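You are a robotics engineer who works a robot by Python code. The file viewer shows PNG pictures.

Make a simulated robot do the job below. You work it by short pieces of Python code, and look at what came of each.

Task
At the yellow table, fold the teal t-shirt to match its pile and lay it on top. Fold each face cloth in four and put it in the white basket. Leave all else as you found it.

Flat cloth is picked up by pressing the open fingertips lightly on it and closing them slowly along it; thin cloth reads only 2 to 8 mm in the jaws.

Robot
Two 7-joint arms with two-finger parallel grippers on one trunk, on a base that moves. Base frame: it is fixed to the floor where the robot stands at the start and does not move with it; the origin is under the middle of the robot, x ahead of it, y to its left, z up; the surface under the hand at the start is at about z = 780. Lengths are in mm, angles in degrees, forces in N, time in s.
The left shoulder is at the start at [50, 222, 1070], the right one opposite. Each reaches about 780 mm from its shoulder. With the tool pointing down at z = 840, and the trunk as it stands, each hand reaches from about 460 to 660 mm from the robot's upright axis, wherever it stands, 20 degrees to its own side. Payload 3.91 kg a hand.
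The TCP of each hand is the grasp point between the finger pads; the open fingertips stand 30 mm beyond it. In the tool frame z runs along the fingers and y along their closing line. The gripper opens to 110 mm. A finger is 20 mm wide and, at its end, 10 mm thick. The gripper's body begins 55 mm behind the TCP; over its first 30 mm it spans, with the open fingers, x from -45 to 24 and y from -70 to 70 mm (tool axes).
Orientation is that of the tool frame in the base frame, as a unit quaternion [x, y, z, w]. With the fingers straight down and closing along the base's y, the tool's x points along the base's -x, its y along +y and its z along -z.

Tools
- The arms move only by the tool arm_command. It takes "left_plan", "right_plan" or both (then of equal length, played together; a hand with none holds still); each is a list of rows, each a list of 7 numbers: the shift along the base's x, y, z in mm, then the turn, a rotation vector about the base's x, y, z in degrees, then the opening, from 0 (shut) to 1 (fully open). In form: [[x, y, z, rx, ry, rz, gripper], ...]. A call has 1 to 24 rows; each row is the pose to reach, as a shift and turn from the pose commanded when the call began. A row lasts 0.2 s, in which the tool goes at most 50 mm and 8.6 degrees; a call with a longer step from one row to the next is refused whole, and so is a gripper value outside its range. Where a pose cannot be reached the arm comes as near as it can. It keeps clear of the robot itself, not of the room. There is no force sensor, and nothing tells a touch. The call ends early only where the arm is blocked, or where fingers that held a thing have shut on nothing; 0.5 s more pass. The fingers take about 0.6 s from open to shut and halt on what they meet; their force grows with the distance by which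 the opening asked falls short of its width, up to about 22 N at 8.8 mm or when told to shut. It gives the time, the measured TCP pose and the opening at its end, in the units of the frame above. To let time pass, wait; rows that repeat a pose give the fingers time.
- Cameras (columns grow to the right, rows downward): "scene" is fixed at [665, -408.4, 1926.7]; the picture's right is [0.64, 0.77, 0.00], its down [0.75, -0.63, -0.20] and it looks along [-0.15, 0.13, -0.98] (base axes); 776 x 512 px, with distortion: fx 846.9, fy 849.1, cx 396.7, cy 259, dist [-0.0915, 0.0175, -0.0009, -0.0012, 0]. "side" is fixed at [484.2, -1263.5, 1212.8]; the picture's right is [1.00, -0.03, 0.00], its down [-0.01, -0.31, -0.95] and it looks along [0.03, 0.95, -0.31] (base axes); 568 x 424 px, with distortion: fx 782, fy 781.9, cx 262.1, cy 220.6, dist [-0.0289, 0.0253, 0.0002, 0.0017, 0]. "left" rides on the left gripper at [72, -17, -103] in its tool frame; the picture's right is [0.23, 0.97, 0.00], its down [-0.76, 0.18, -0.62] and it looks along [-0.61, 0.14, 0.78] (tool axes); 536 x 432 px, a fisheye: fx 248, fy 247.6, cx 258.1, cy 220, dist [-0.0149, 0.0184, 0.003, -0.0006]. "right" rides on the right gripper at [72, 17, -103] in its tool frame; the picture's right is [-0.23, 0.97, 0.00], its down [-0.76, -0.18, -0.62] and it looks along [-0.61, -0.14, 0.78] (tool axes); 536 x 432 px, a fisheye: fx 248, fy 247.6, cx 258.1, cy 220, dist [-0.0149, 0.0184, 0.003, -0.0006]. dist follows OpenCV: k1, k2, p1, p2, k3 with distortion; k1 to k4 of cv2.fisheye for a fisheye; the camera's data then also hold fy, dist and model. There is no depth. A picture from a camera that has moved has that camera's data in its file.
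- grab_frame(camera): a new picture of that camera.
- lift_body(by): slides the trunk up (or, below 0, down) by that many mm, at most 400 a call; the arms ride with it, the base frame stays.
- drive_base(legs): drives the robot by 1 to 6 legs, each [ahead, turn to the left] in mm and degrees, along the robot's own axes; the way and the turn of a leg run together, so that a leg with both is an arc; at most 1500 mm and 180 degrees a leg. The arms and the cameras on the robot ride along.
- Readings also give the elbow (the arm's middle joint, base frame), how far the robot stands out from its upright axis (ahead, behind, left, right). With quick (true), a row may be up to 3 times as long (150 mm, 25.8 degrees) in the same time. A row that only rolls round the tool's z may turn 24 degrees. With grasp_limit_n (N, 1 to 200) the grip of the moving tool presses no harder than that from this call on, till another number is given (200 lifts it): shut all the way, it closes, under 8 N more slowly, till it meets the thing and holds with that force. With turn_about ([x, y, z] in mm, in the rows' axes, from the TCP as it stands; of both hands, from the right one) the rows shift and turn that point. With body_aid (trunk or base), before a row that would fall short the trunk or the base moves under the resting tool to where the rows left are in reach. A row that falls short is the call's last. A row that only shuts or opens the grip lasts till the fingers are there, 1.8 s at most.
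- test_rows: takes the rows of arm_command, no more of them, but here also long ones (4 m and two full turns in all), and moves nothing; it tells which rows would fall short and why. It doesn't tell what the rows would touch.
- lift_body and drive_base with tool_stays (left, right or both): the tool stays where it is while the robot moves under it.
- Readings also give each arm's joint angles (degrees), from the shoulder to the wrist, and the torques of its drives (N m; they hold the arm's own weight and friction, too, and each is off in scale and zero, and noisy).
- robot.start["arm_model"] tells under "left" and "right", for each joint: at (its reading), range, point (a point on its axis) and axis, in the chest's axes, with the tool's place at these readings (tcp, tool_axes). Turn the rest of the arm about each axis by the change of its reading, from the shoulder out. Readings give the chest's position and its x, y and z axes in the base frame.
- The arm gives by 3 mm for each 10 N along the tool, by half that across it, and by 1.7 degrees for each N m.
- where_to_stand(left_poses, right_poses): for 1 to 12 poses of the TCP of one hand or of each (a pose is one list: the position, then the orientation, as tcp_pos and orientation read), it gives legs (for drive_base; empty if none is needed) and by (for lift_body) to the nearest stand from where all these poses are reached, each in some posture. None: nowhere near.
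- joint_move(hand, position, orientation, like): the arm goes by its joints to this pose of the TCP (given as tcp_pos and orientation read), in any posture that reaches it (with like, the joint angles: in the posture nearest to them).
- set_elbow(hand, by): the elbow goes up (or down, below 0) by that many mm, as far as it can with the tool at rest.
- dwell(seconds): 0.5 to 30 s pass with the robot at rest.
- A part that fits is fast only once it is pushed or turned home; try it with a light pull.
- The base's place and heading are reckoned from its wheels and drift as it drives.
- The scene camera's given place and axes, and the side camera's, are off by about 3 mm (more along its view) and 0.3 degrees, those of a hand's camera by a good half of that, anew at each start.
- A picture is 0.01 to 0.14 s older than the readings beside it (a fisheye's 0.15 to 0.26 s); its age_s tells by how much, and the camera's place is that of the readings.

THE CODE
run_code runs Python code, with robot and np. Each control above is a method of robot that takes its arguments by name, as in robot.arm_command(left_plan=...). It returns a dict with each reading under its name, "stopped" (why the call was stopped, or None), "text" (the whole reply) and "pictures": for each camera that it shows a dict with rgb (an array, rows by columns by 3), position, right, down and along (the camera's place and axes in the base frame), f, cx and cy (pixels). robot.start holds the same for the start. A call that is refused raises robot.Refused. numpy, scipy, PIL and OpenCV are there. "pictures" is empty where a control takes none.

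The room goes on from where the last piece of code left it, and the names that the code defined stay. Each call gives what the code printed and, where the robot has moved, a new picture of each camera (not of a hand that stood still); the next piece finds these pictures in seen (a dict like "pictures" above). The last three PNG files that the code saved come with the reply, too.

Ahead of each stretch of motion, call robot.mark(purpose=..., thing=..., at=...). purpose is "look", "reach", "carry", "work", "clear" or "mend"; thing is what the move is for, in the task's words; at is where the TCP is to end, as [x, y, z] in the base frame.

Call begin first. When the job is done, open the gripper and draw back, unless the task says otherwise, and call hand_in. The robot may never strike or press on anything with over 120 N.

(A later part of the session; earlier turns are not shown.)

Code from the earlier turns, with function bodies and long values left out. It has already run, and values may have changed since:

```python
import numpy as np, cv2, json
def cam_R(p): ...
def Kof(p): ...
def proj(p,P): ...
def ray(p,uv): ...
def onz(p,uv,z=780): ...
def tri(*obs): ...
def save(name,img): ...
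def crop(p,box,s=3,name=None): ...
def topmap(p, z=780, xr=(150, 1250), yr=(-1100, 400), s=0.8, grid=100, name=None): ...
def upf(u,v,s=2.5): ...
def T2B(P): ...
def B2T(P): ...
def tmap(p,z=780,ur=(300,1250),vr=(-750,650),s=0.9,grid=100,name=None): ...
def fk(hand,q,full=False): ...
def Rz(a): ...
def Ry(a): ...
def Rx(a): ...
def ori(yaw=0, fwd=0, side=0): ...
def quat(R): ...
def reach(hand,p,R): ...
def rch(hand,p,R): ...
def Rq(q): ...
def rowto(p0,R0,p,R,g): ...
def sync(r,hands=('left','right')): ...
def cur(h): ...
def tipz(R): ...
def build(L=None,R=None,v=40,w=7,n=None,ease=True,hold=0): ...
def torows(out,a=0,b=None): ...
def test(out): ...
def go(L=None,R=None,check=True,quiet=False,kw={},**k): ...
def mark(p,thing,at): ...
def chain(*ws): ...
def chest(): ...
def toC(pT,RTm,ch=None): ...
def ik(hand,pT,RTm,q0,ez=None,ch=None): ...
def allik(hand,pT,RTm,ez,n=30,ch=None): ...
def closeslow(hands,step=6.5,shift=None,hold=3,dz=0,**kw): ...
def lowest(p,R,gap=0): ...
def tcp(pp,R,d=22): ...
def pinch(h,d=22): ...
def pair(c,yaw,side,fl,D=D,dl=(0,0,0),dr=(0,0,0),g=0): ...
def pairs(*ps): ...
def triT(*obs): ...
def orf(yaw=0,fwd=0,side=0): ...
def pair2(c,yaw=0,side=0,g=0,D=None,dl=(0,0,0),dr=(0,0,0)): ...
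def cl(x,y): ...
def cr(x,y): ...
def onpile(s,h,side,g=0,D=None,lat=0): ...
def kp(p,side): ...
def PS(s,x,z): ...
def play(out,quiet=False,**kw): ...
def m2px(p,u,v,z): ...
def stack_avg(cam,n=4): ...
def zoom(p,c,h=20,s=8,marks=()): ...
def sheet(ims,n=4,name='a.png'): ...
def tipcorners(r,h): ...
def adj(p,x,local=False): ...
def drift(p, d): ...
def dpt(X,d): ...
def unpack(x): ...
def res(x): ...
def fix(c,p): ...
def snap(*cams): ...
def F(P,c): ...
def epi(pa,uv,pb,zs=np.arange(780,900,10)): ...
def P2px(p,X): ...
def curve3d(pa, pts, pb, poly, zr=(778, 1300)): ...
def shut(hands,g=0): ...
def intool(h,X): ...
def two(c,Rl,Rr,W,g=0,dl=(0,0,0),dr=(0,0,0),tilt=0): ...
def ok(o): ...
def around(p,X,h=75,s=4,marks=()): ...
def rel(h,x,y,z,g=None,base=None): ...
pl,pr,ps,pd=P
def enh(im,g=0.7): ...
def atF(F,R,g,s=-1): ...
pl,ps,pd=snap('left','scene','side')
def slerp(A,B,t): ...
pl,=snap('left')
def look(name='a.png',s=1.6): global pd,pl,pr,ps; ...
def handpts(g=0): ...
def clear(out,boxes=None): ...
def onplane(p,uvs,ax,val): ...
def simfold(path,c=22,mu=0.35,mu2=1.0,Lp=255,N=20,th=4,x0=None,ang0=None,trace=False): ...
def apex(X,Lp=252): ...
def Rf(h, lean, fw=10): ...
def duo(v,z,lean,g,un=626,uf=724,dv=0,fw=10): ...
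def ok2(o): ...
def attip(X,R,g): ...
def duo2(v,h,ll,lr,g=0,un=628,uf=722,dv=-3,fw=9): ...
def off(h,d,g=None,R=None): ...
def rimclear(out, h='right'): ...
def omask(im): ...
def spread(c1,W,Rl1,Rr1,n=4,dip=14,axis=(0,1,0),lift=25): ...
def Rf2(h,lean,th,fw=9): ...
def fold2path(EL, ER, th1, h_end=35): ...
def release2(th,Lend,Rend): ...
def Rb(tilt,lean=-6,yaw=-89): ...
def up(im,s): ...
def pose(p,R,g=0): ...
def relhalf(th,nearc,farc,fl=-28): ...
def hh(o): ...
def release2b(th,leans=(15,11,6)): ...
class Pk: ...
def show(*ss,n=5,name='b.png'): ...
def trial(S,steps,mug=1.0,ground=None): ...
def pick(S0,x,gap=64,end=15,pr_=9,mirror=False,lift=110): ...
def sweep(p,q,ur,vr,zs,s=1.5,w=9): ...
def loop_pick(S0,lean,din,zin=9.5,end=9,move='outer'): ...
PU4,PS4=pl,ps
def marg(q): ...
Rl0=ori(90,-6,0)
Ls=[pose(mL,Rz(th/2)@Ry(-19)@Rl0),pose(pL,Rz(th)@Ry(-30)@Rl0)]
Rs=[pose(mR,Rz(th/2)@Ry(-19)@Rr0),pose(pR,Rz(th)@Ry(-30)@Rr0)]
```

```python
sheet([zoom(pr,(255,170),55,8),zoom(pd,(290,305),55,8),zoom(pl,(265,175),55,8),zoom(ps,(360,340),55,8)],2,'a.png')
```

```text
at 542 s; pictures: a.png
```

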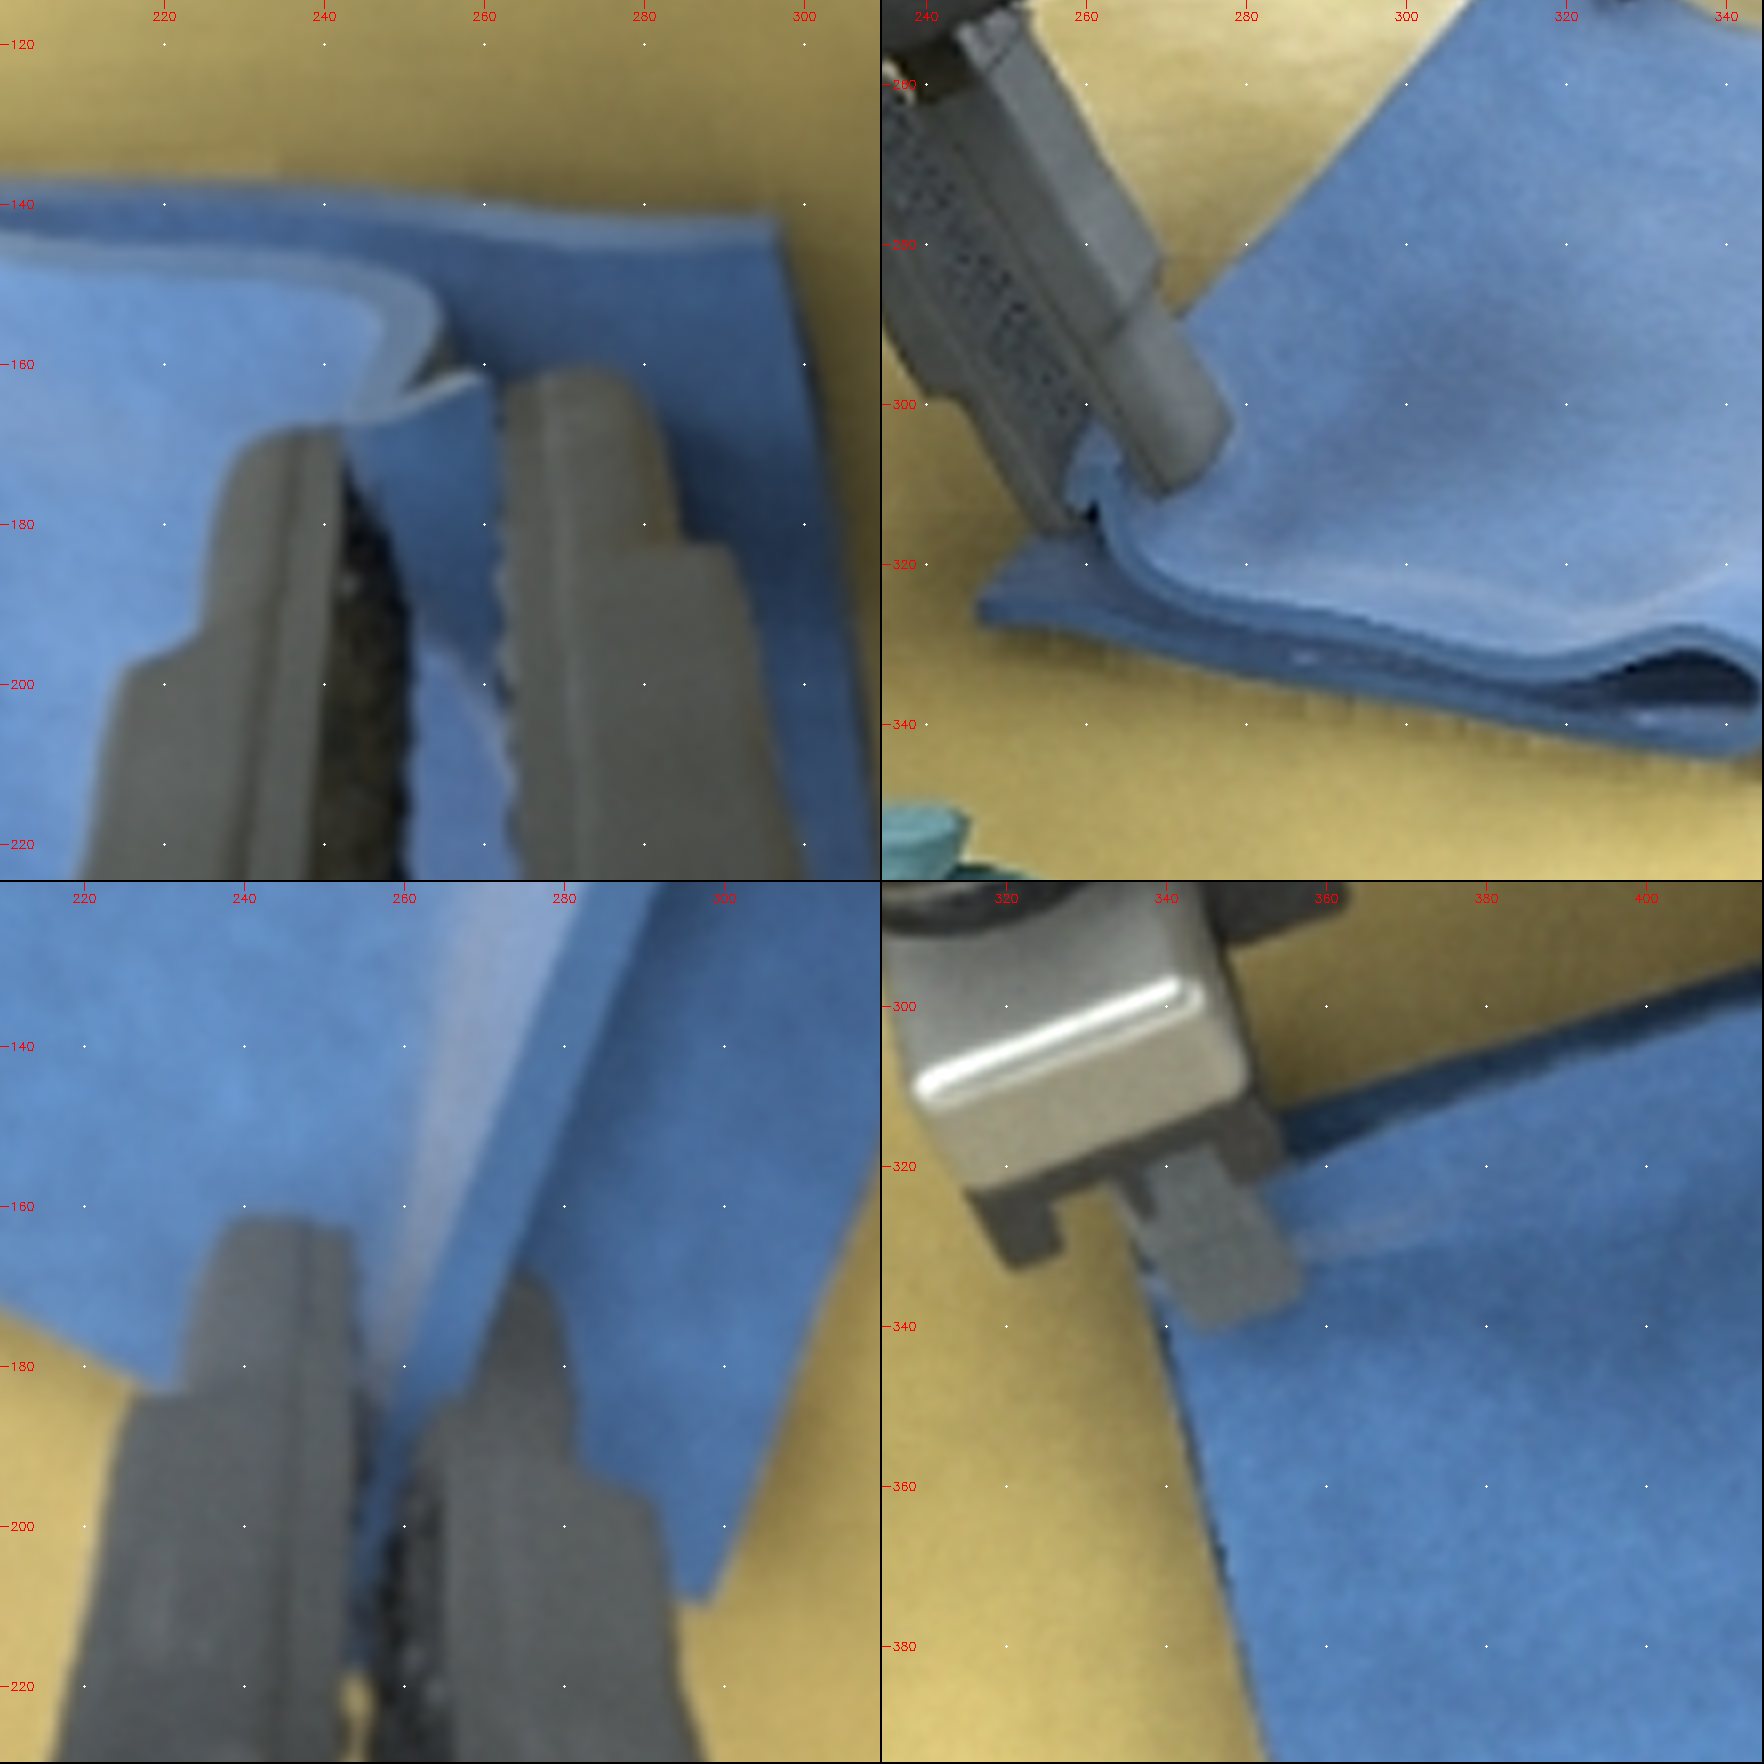

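```python
sheet([zoom(ps,(695,295),100,4.5) if False else up(ps['rgb'][195:395,600:776],5),up(pd['rgb'][180:260,340:480],7)],2,'a.png')
save('b.png',up(PU4['rgb'],2.5))
print(B2T(PU4['position']))
for uv in [(720,297),(761,267),(675,384),(711,205),(775,312)]:
    print(uv,onplane(ps,[uv],2,785).round(),onplane(ps,[uv],2,810).round())
```

```text
[ 638.05544631  350.39382756 1055.81392947]
(720, 297) [[729. 381. 785.]] [[730. 371. 810.]]
(761, 267) [[706. 453. 785.]] [[708. 441. 810.]]
(675, 384) [[823. 280. 785.]] [[822. 271. 810.]]
(711, 205) [[602. 416. 785.]] [[606. 404. 810.]]
(775, 312) [[772. 450. 785.]] [[772. 437. 810.]]
at 542 s; pictures: a.png, b.png
```

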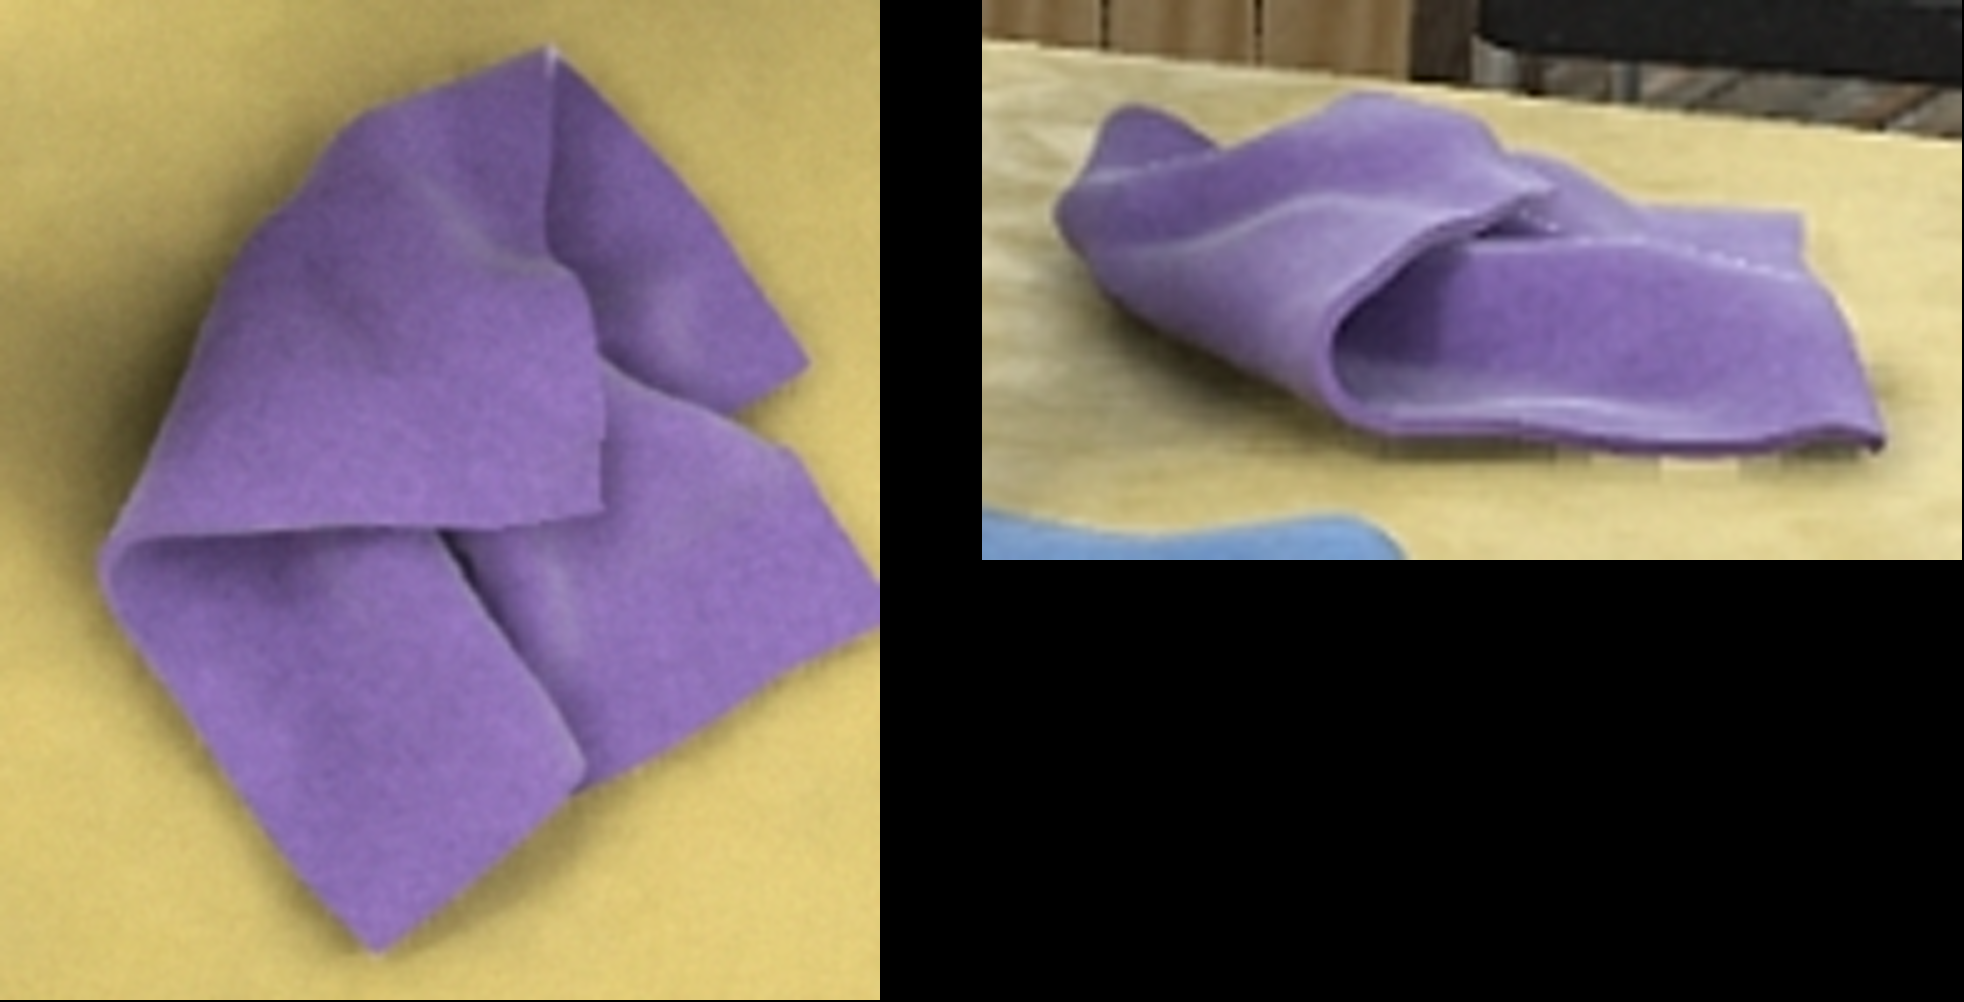

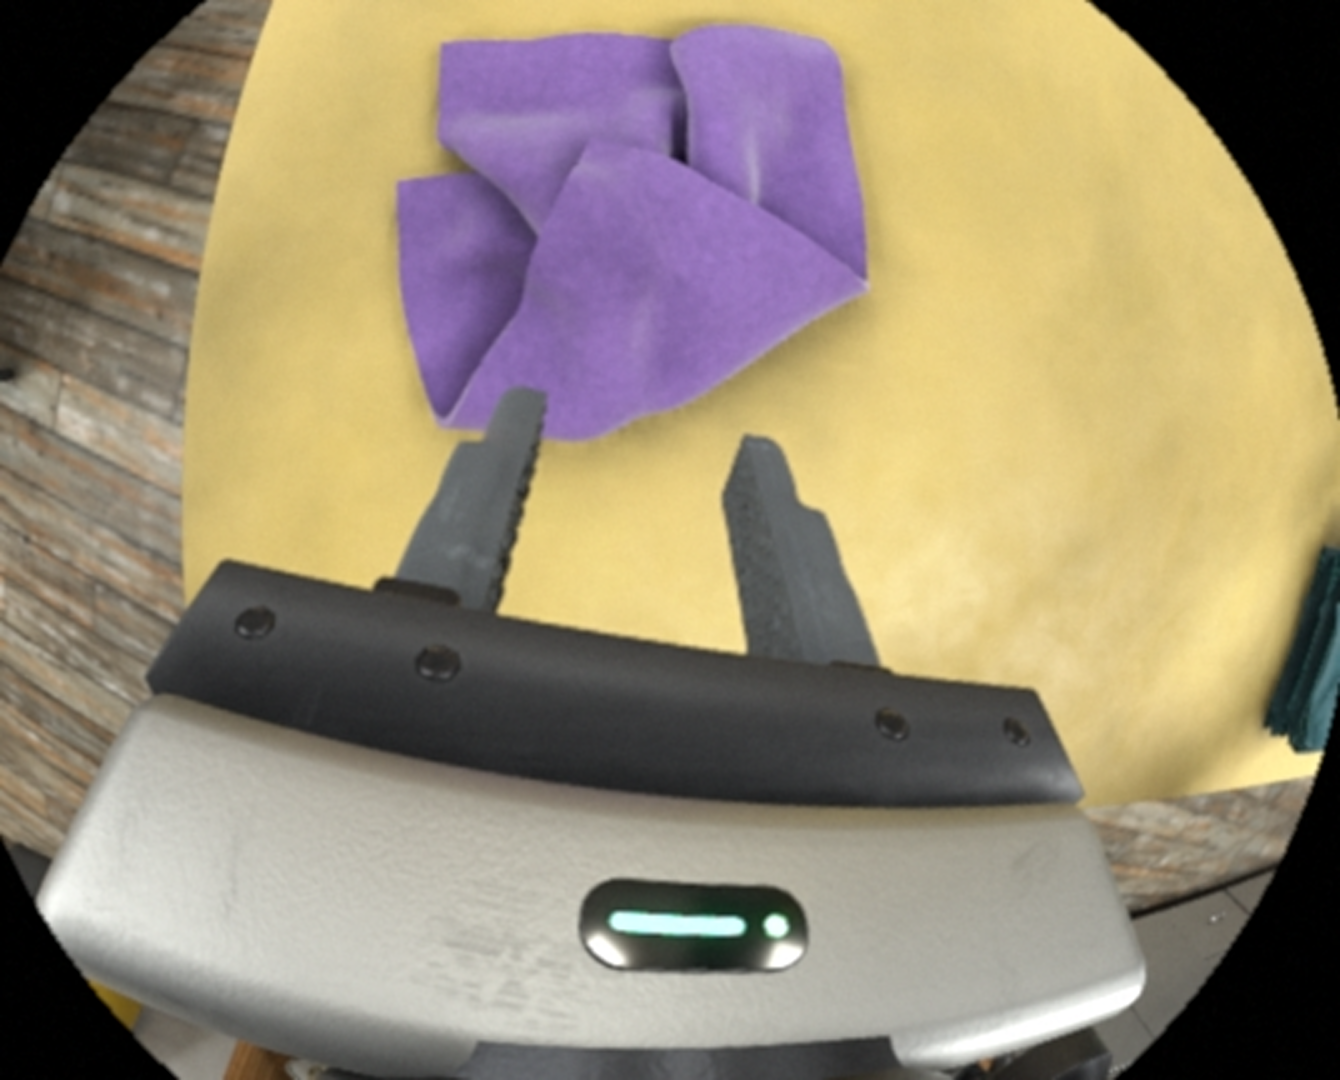

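```python
p=pinch('left')
A1=Ry(-28)@Rl0; A2=Ry(-19)@Rl0
HL=ori(64,0,0); HR=ori(1,4,0)
Ls=[(tcp(p+[-3,0,5],A1),A1,20),(tcp(p+[-19,3,40],A2),A2,26),(np.array([690,200,905.]),slerp(A2,HL,.55),34),attip((812,286,858),HL,40)]
Rr=cur('right')[1]
Rs=[rel('right',0,0,-6,20),rel('right',0,0,-45,26),(np.array([628,-85,895.]),slerp(Rr,HR,.5),38),attip((677,-10,835),HR,47)]
o1=build(Ls[:2],Rs[:2],v=14); print(ok2(o1),clear(o1))
o=build(Ls,Rs,v=30,w=7); print(ok2(o),clear(o),hh(o),len(o['left']))
for a,b in zip(o['left'],o['right']): print((a[0]+30*a[1][:,2]).round(),round(a[2]*110),(b[0]+30*b[1][:,2]).round(),round(b[2]*110))
```

```text
(True, '5 rows: every row is in reach') {'left': {'tipz': 796, 'bodyz': 844, 'pile': 329, 'basket': 421}, 'right': {'tipz': 795, 'bodyz': 842, 'pile': 61, 'basket': 197}}
(True, '18 rows: every row is in reach') {'left': {'tipz': 799, 'bodyz': 848, 'pile': 330, 'basket': 422}, 'right': {'tipz': 798, 'bodyz': 845, 'pile': 62, 'basket': 199}} 133 18
[630. 120. 809.] 21 [ 628. -125.  809.] 21
[616. 122. 836.] 25 [ 612. -128.  836.] 25
[615. 126. 847.] 27 [ 611. -128.  845.] 27
[620. 133. 855.] 28 [ 613. -125.  852.] 29
[629. 142. 861.] 29 [ 616. -121.  857.] 30
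[641. 153. 867.] 30 [ 620. -115.  861.] 32
[655. 165. 871.] 31 [ 625. -108.  864.] 34
[670. 177. 874.] 32 [ 629. -100.  866.] 35
[684. 190. 875.] 33 [634. -92. 866.] 37
[698. 201. 875.] 34 [639. -84. 866.] 38
[711. 212. 875.] 35 [643. -76. 865.] 40
[725. 223. 874.] 36 [648. -67. 863.] 41
[741. 235. 873.] 37 [653. -57. 860.] 42
[757. 247. 871.] 37 [658. -47. 856.] 43
[773. 259. 868.] 38 [664. -36. 850.] 44
[790. 271. 864.] 39 [670. -25. 844.] 46
[805. 281. 860.] 40 [674. -15. 838.] 47
[812. 286. 858.] 40 [677. -10. 835.] 47
at 542 s; pictures: scene, side
```

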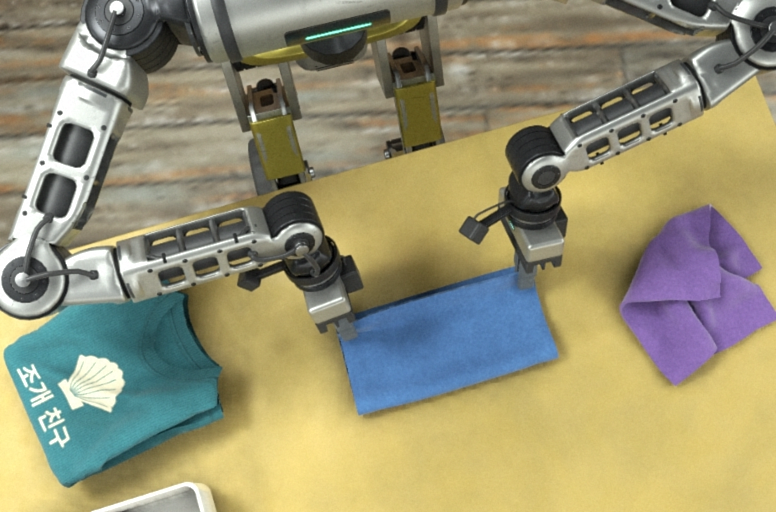

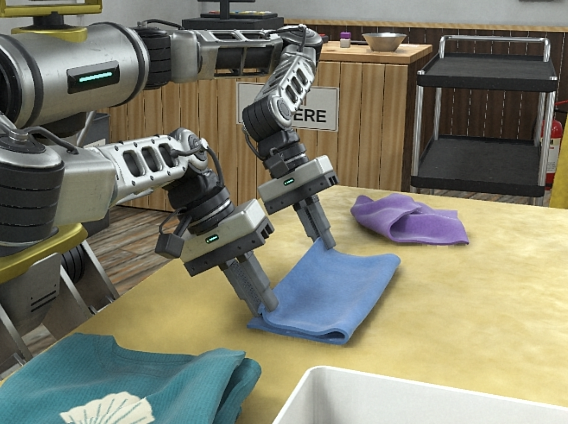

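```python
mark('clear','blue face cloth',Rs[1][0]); play(o1,True)
look(); sheet([up(ps['rgb'][250:430,320:580],3.6),up(pd['rgb'][220:370,220:430],4.3),up(pl['rgb'],1.6),up(pr['rgb'],1.6)],2,'a.png')
```

```text
at 544 s; pictures: scene, right, left, side, a.png
```

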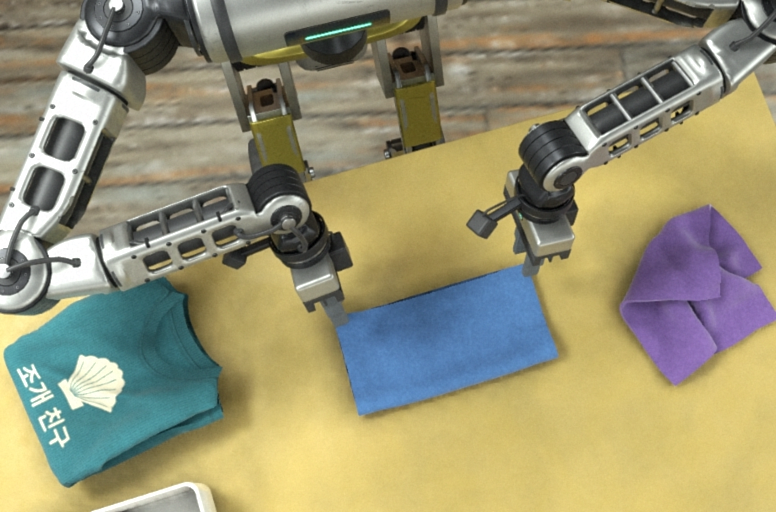

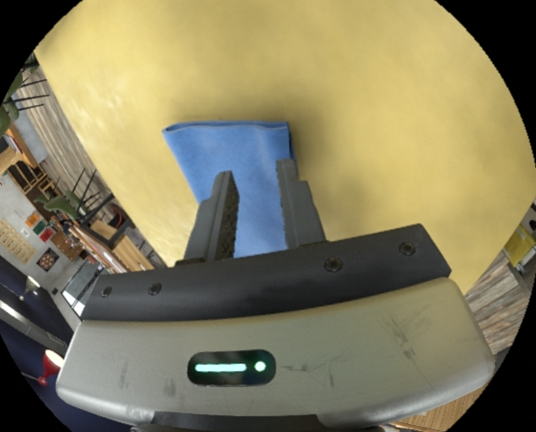

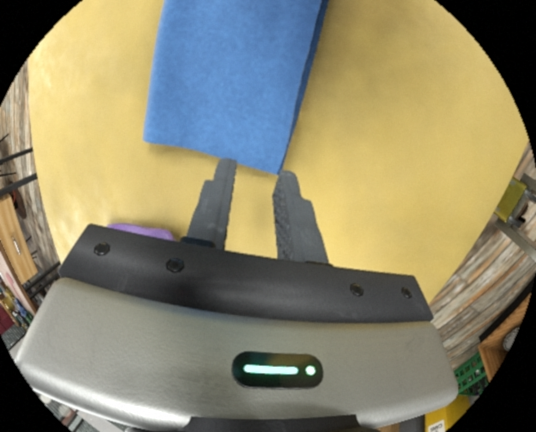

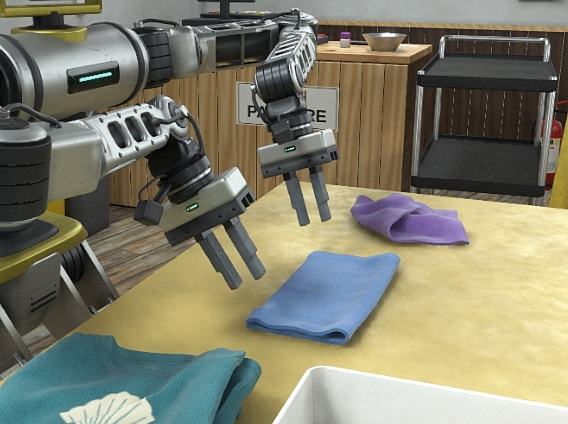

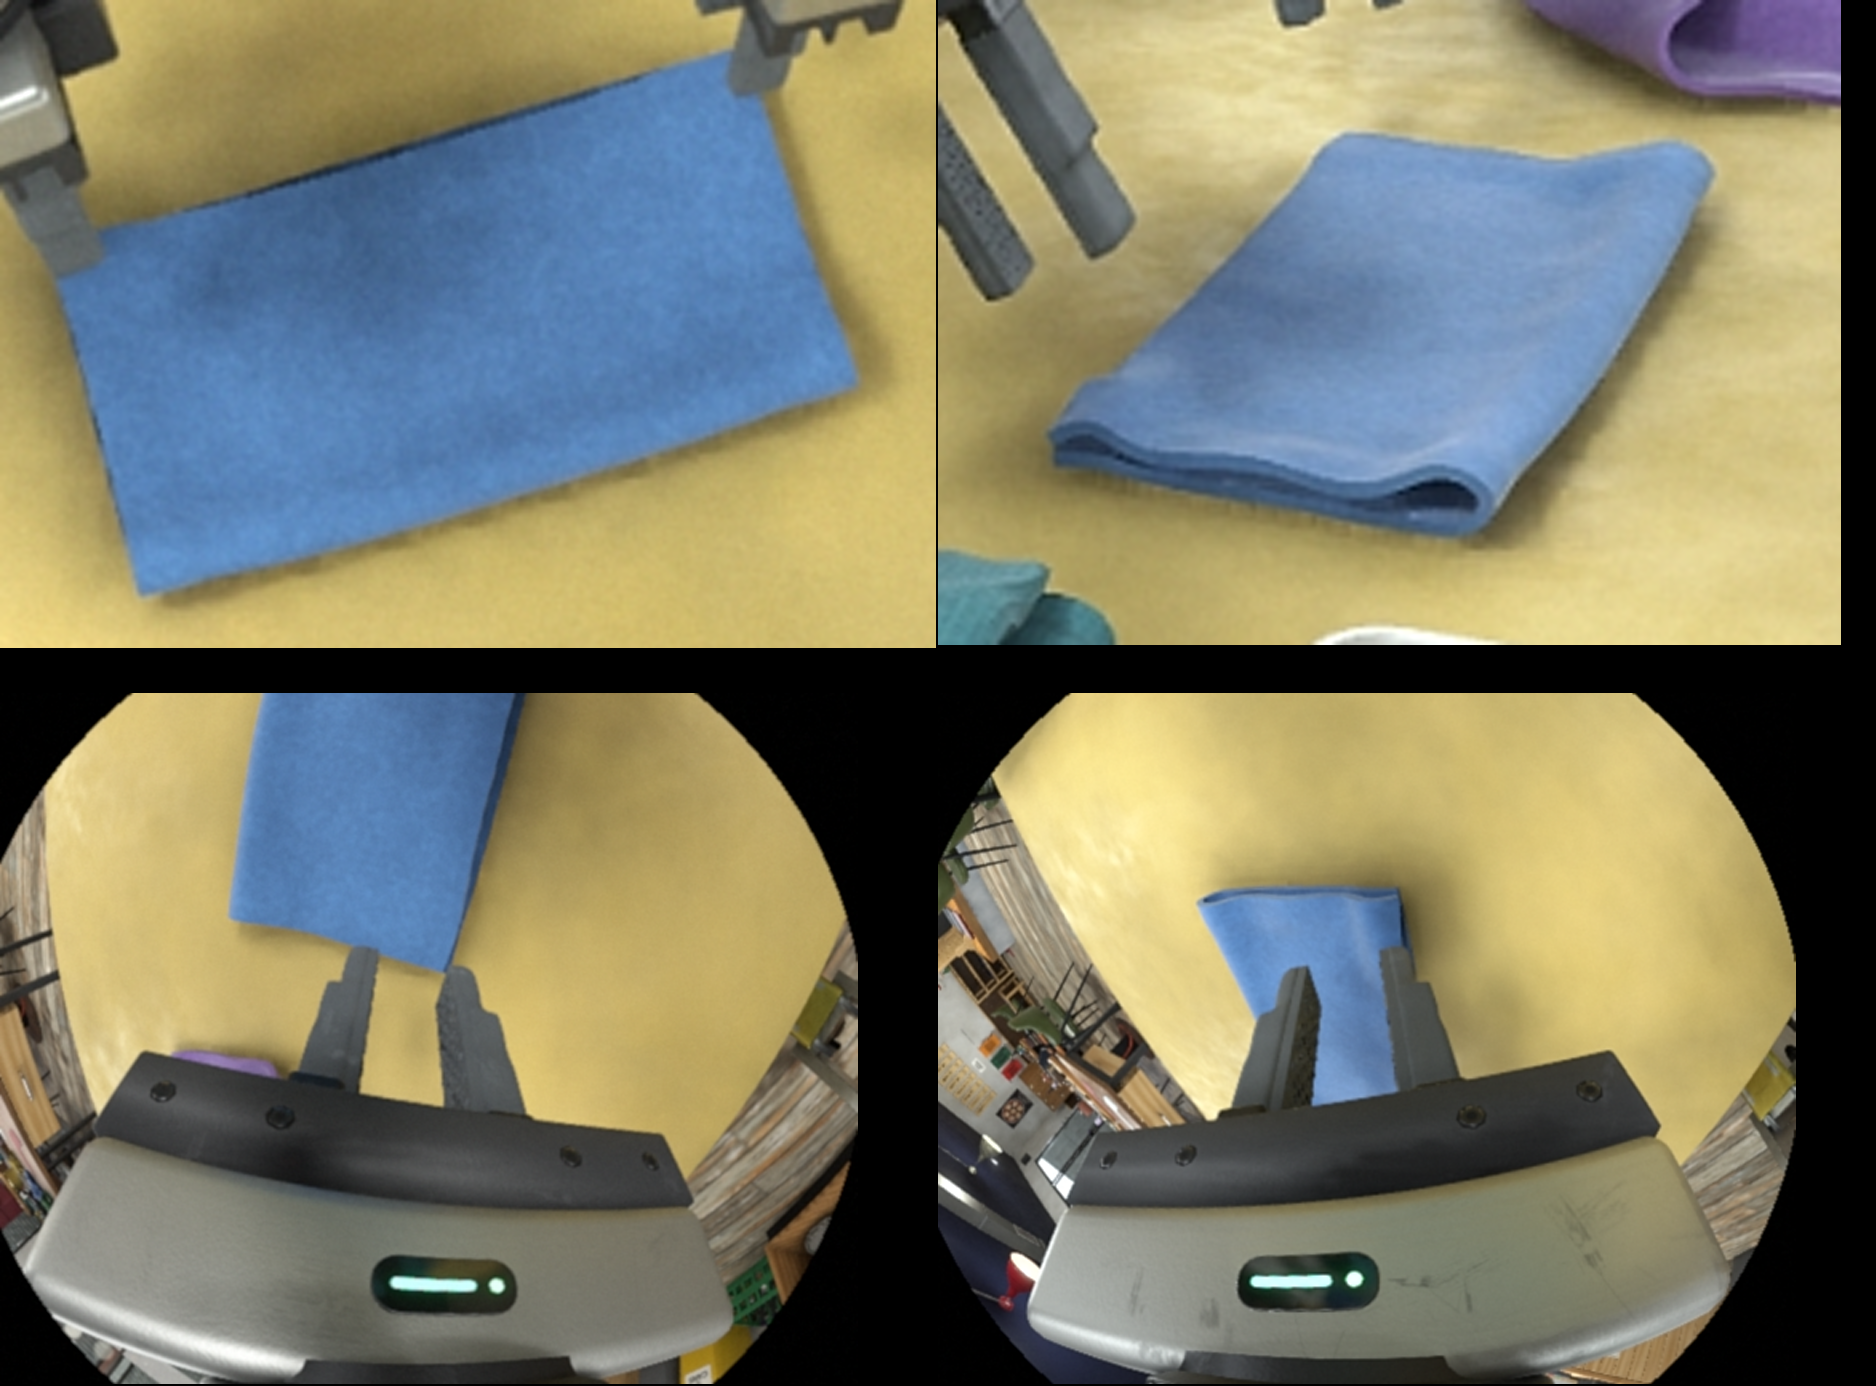

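```python
tmap(ps,790,(560,800),(-190,190),s=4,grid=20,name='a.png')
for uv in [(320+143/3.6,250+595/3.6),(320+858/3.6,250+382/3.6)]: print(onplane(ps,[uv],2,790).round(1))
```

```text
[[ 741.3 -140.8  790. ]]
[[741.7 137.2 790. ]]
at 544 s; pictures: a.png
```

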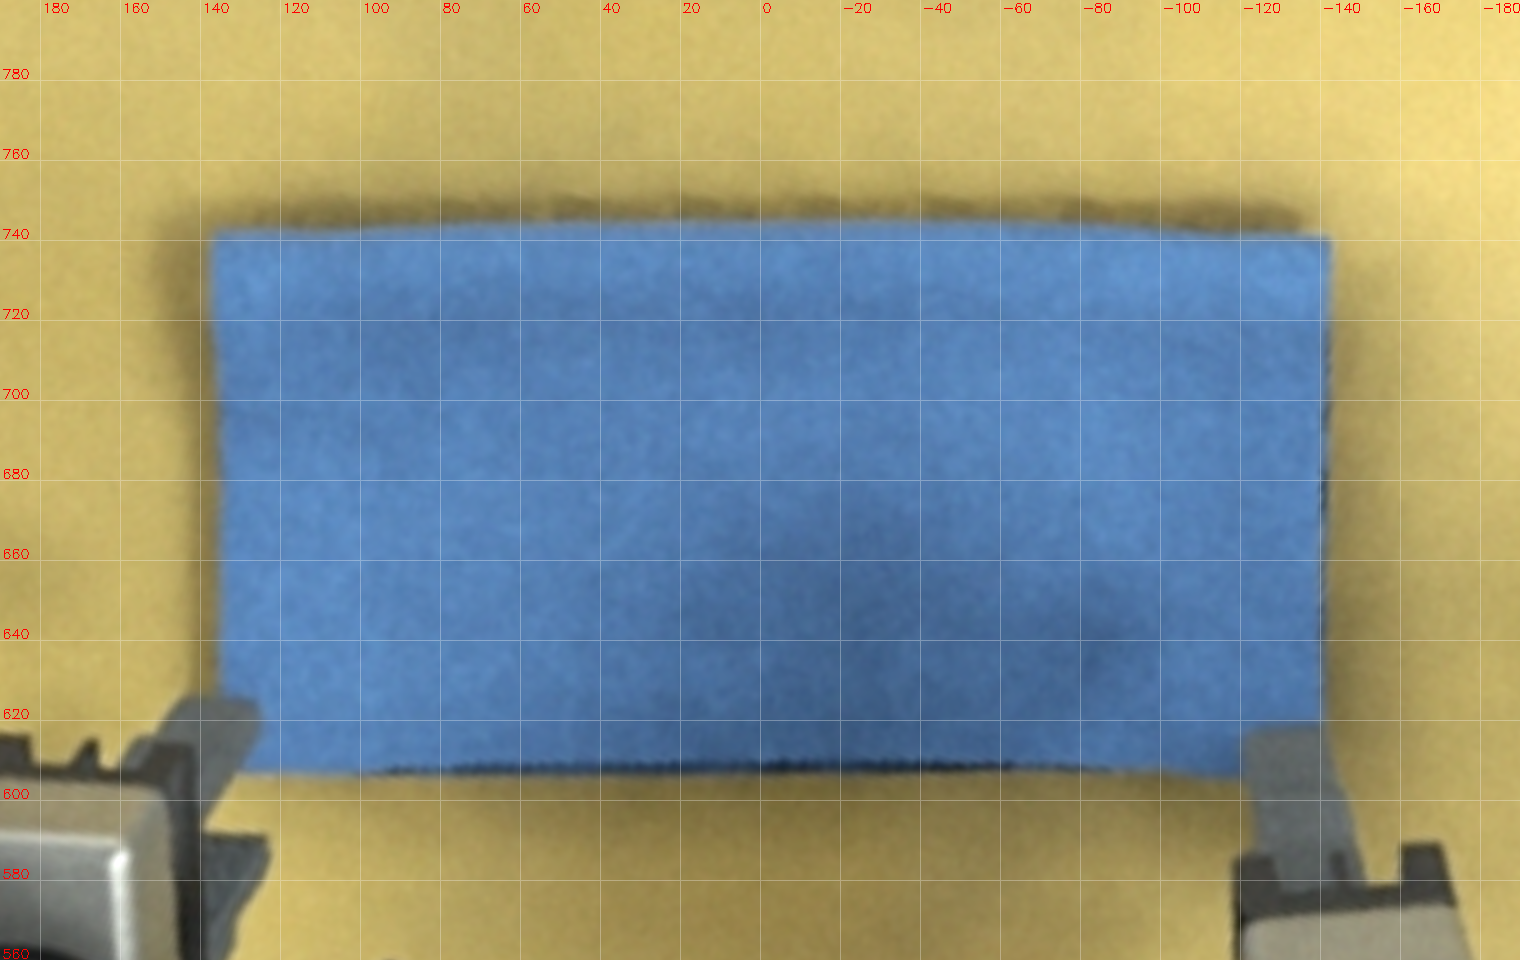

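```python
HR=ori(0,5,0); HL=ori(64,0,0); Rr=cur('right')[1]; Al=cur('left')[1]
Ls=[(np.array([680,190,905.]),slerp(Al,HL,.5),32),attip((795,274,868),HL,38),attip((812,286,858),HL,40)]
Rs=[(np.array([632,-80,885.]),slerp(Rr,HR,.55),38),attip((675,-10.5,812),HR,47),attip((676,-10,785.5),HR,47)]
o=build(Ls,Rs,v=28,w=7.5); print(ok2(o),clear(o),hh(o),len(o['left']))
for a,b in zip(o['left'],o['right']): print((a[0]+30*a[1][:,2]).round(),round(a[2]*110),(b[0]+30*b[1][:,2]).round(),round(b[2]*110))
```

```text
(True, '18 rows: every row is in reach') {'left': {'tipz': 836, 'bodyz': 898, 'pile': 346, 'basket': 432}, 'right': {'tipz': 785, 'bodyz': 868, 'pile': 84, 'basket': 223}} 108 18
[616. 126. 844.] 26 [ 612. -127.  843.] 27
[622. 131. 850.] 27 [ 615. -123.  848.] 28
[628. 138. 856.] 28 [ 618. -119.  851.] 30
[636. 145. 862.] 28 [ 622. -114.  854.] 31
[644. 152. 867.] 29 [ 625. -108.  856.] 32
[653. 161. 870.] 30 [ 629. -102.  856.] 34
[663. 169. 873.] 31 [633. -96. 857.] 35
[673. 178. 875.] 31 [637. -89. 857.] 37
[684. 187. 875.] 32 [641. -82. 856.] 38
[696. 198. 875.] 33 [645. -72. 855.] 39
[711. 210. 875.] 34 [651. -61. 852.] 41
[727. 222. 874.] 35 [657. -47. 847.] 42
[744. 236. 873.] 35 [663. -34. 840.] 43
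[761. 249. 872.] 36 [668. -23. 832.] 44
[778. 262. 870.] 37 [673. -14. 823.] 46
[794. 274. 868.] 38 [675. -11. 812.] 47
[806. 282. 862.] 39 [676. -10. 796.] 47
[812. 286. 858.] 40 [676. -10. 786.] 47
at 544 s; pictures: scene, side
```

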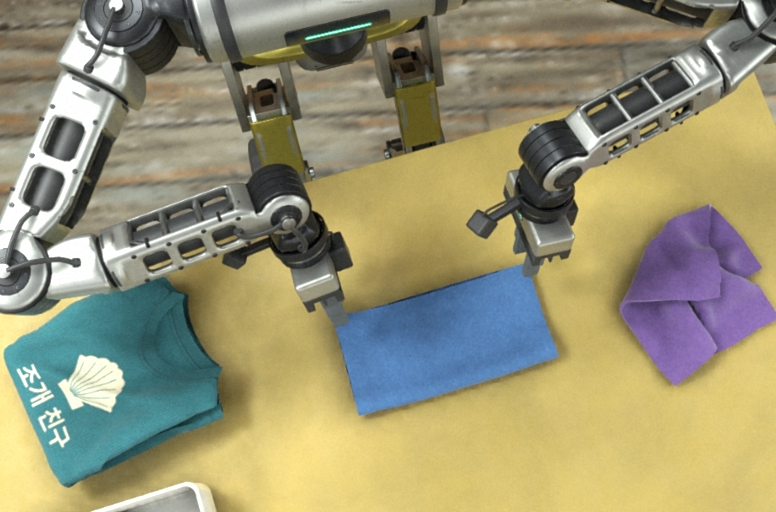

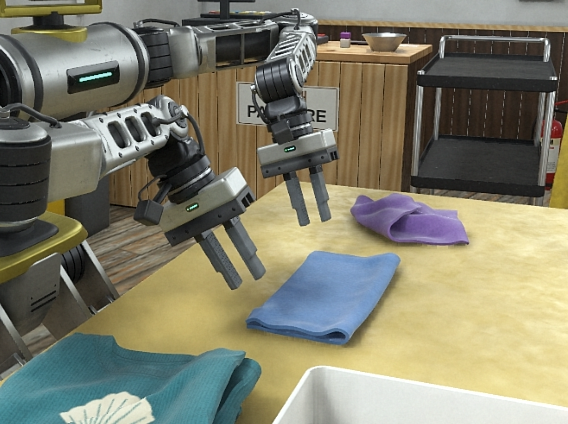

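```python
mark('reach','blue face cloth',Rs[-1][0]); play(o,True)
closeslow(['right'],hold=0)
look(); sheet([up(pd['rgb'][200:370,220:430],4.3),up(pr['rgb'][:280,120:400],2.8)],2,'a.png')
```

```text
t=550.9 stopped=None
left: T[811.5 286.1 887.8] err[-0.5  0.1 -0.2] z[ 0.  0. -1.] y[-0.9   0.44 -0.  ] gap 40.0 q[95.9, 41.1, -100.7, 57.5, -82.7, 86.6, -98.1] elb[ 531.  354. 1092.] tq[15.72, -1.23, 5.94, -0.32, 0.0, 0.35, -0.1]
right: T[673.   -9.5 817.1] err[-0.4  0.5  1.7] z[ 0.09  0.   -1.  ] y[-0.  1.  0.] gap 9.3 q[73.3, 5.7, -81.5, 84.0, 67.7, -93.0, 73.9] elb[ 559. -282.  988.] tq[11.16, -0.24, 4.55, 1.59, 0.07, 0.01, -0.03]
base T[234.7 -39.9] hd -2.2 chest z 1071.4
at 551 s; pictures: scene, right, left, side, a.png
```

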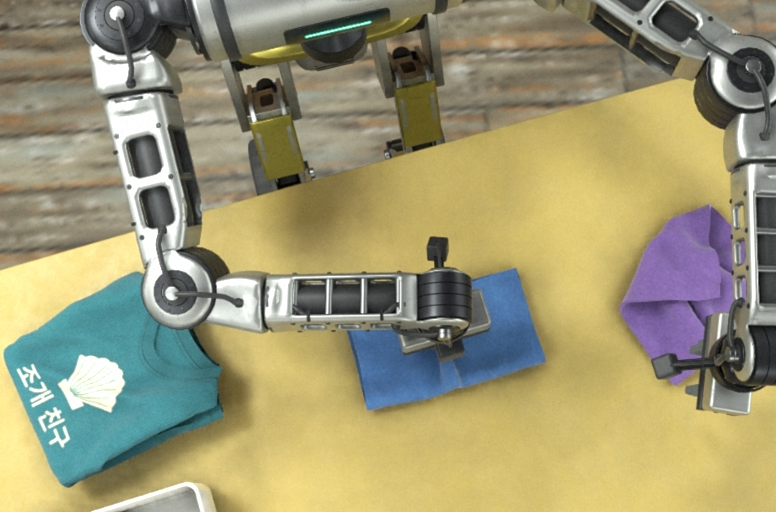

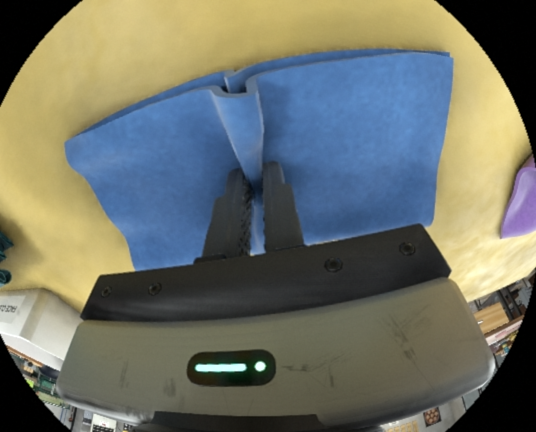

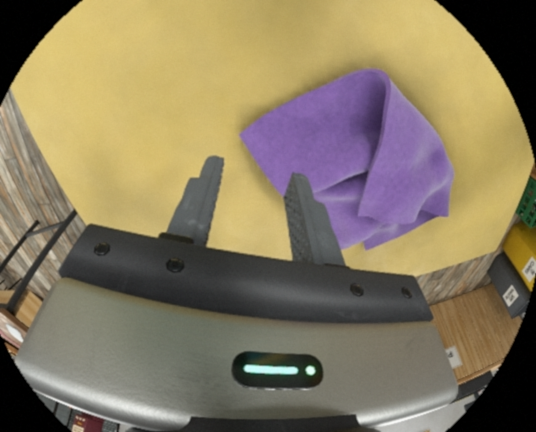

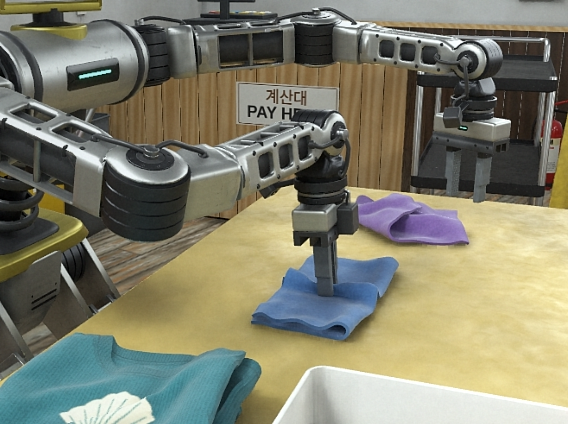

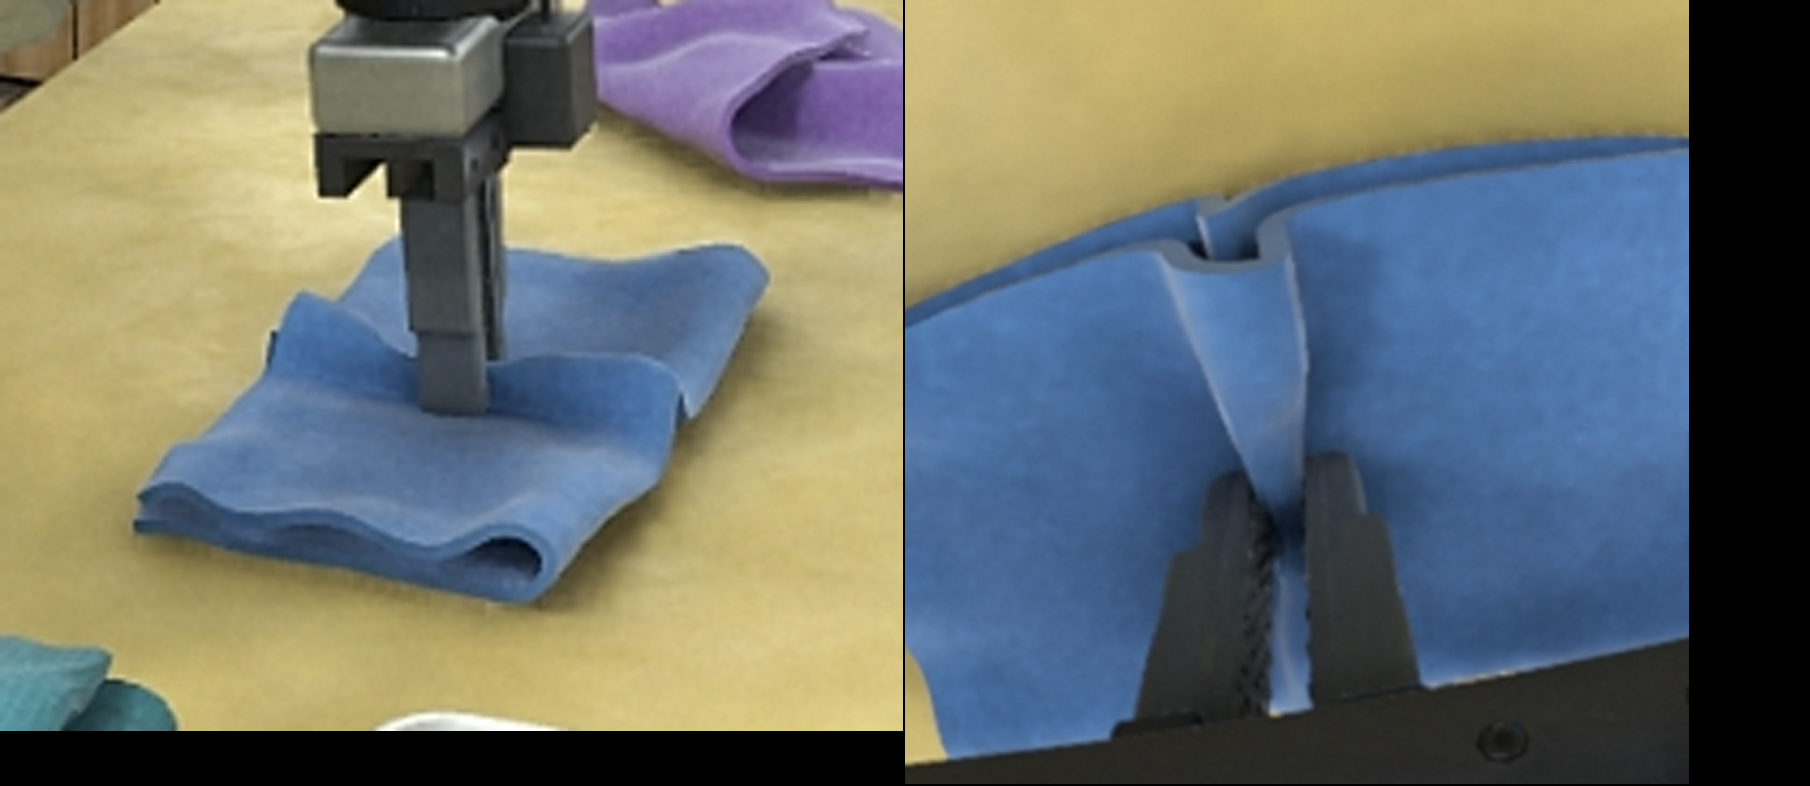

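```python
Rs=[attip((676,-10,835),HR,0)]
mark('work','blue face cloth',Rs[-1][0]); go(None,Rs,v=20,n=3)
look(); sheet([up(pd['rgb'][180:370,220:430],4.3),up(pr['rgb'][:280,60:470],2.6)],2,'a.png')
```

```text
3 rows: every row is in reach
t=551.9 stopped=None
left: T[811.7 286.2 887.7] err[-0.3  0.2 -0.3] z[ 0.  0. -1.] y[-0.9   0.44 -0.  ] gap 40.0 q[95.9, 41.1, -100.7, 57.5, -82.7, 86.7, -98.1] elb[ 531.  354. 1092.] tq[15.67, -1.31, 5.52, -0.42, -0.01, 0.3, -0.16]
right: T[673.2 -10.8 865.6] err[-0.2 -0.8  0.7] z[ 0.09  0.   -1.  ] y[-0.  1.  0.] gap 9.0 q[77.3, 5.6, -77.6, 85.5, 71.3, -98.3, 74.4] elb[ 565. -282. 1010.] tq[13.61, -1.35, 5.73, 1.19, -0.04, 0.03, -0.05]
base T[234.7 -39.9] hd -2.2 chest z 1071.4
at 552 s; pictures: scene, right, side
```

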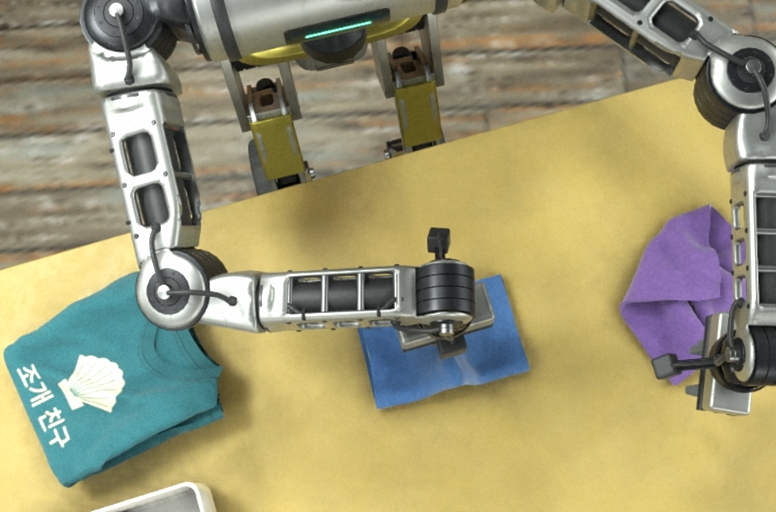

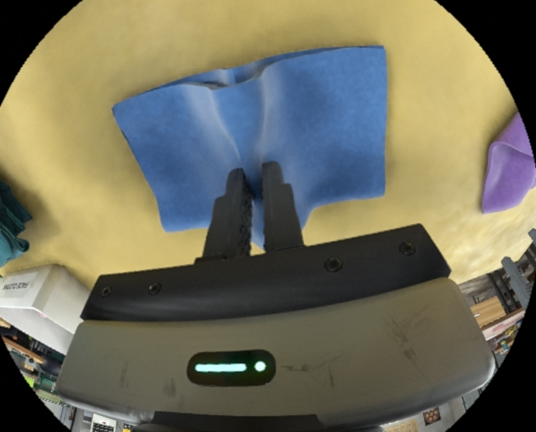

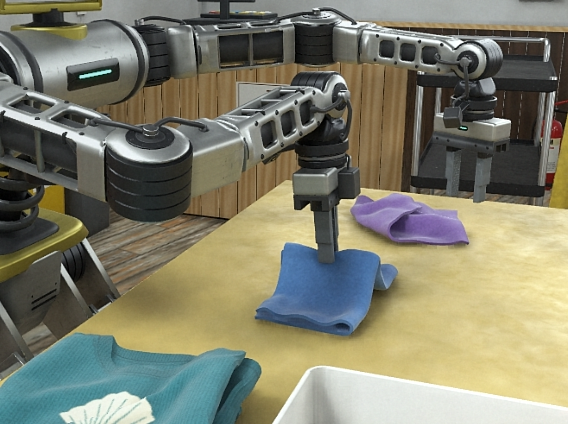

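```python
R1=ori(-10,5,0)
Rs=[attip((678,-13,915),HR,0),attip((700,-60,975),ori(-20,5,0),0),attip((760,-220,1010),ori(-55,5,0),0),attip((790,-420,1015),Rb(0,-5,-80),0),attip((797,-520,1005),Rb(0,-5,-89),0)]
o=build(None,Rs,v=35,w=6); print(ok2(o),clear(o),len(o['right']))
o=build(None,Rs[:3],v=30,w=6); print(ok2(o),clear(o),len(o['right']))
for X in [(797,-532,1005),(810,-532,930),(850,-532,900),(900,-532,840)]:
    print(X,P2px(pd,np.array([X],float)).round())
```

```text
(False, '22 rows: right hand would fall short: row 21, 22 (row 21: the arm is stretched; short by 5.0 mm and 0.0 degrees; the last pose is in reach with the trunk moved by 50.0 mm') {'right': {'tipz': 854, 'bodyz': 938, 'pile': 155, 'basket': 132}} 22
(True, '14 rows: every row is in reach') {'right': {'tipz': 850, 'bodyz': 934, 'pile': 164, 'basket': 178}} 14
(797, -532, 1005) [[280. 308.]]
(810, -532, 930) [[298. 415.]]
(850, -532, 900) [[355. 468.]]
(900, -532, 840) [[425. 562.]]
at 552 s; pictures: scene, side
```

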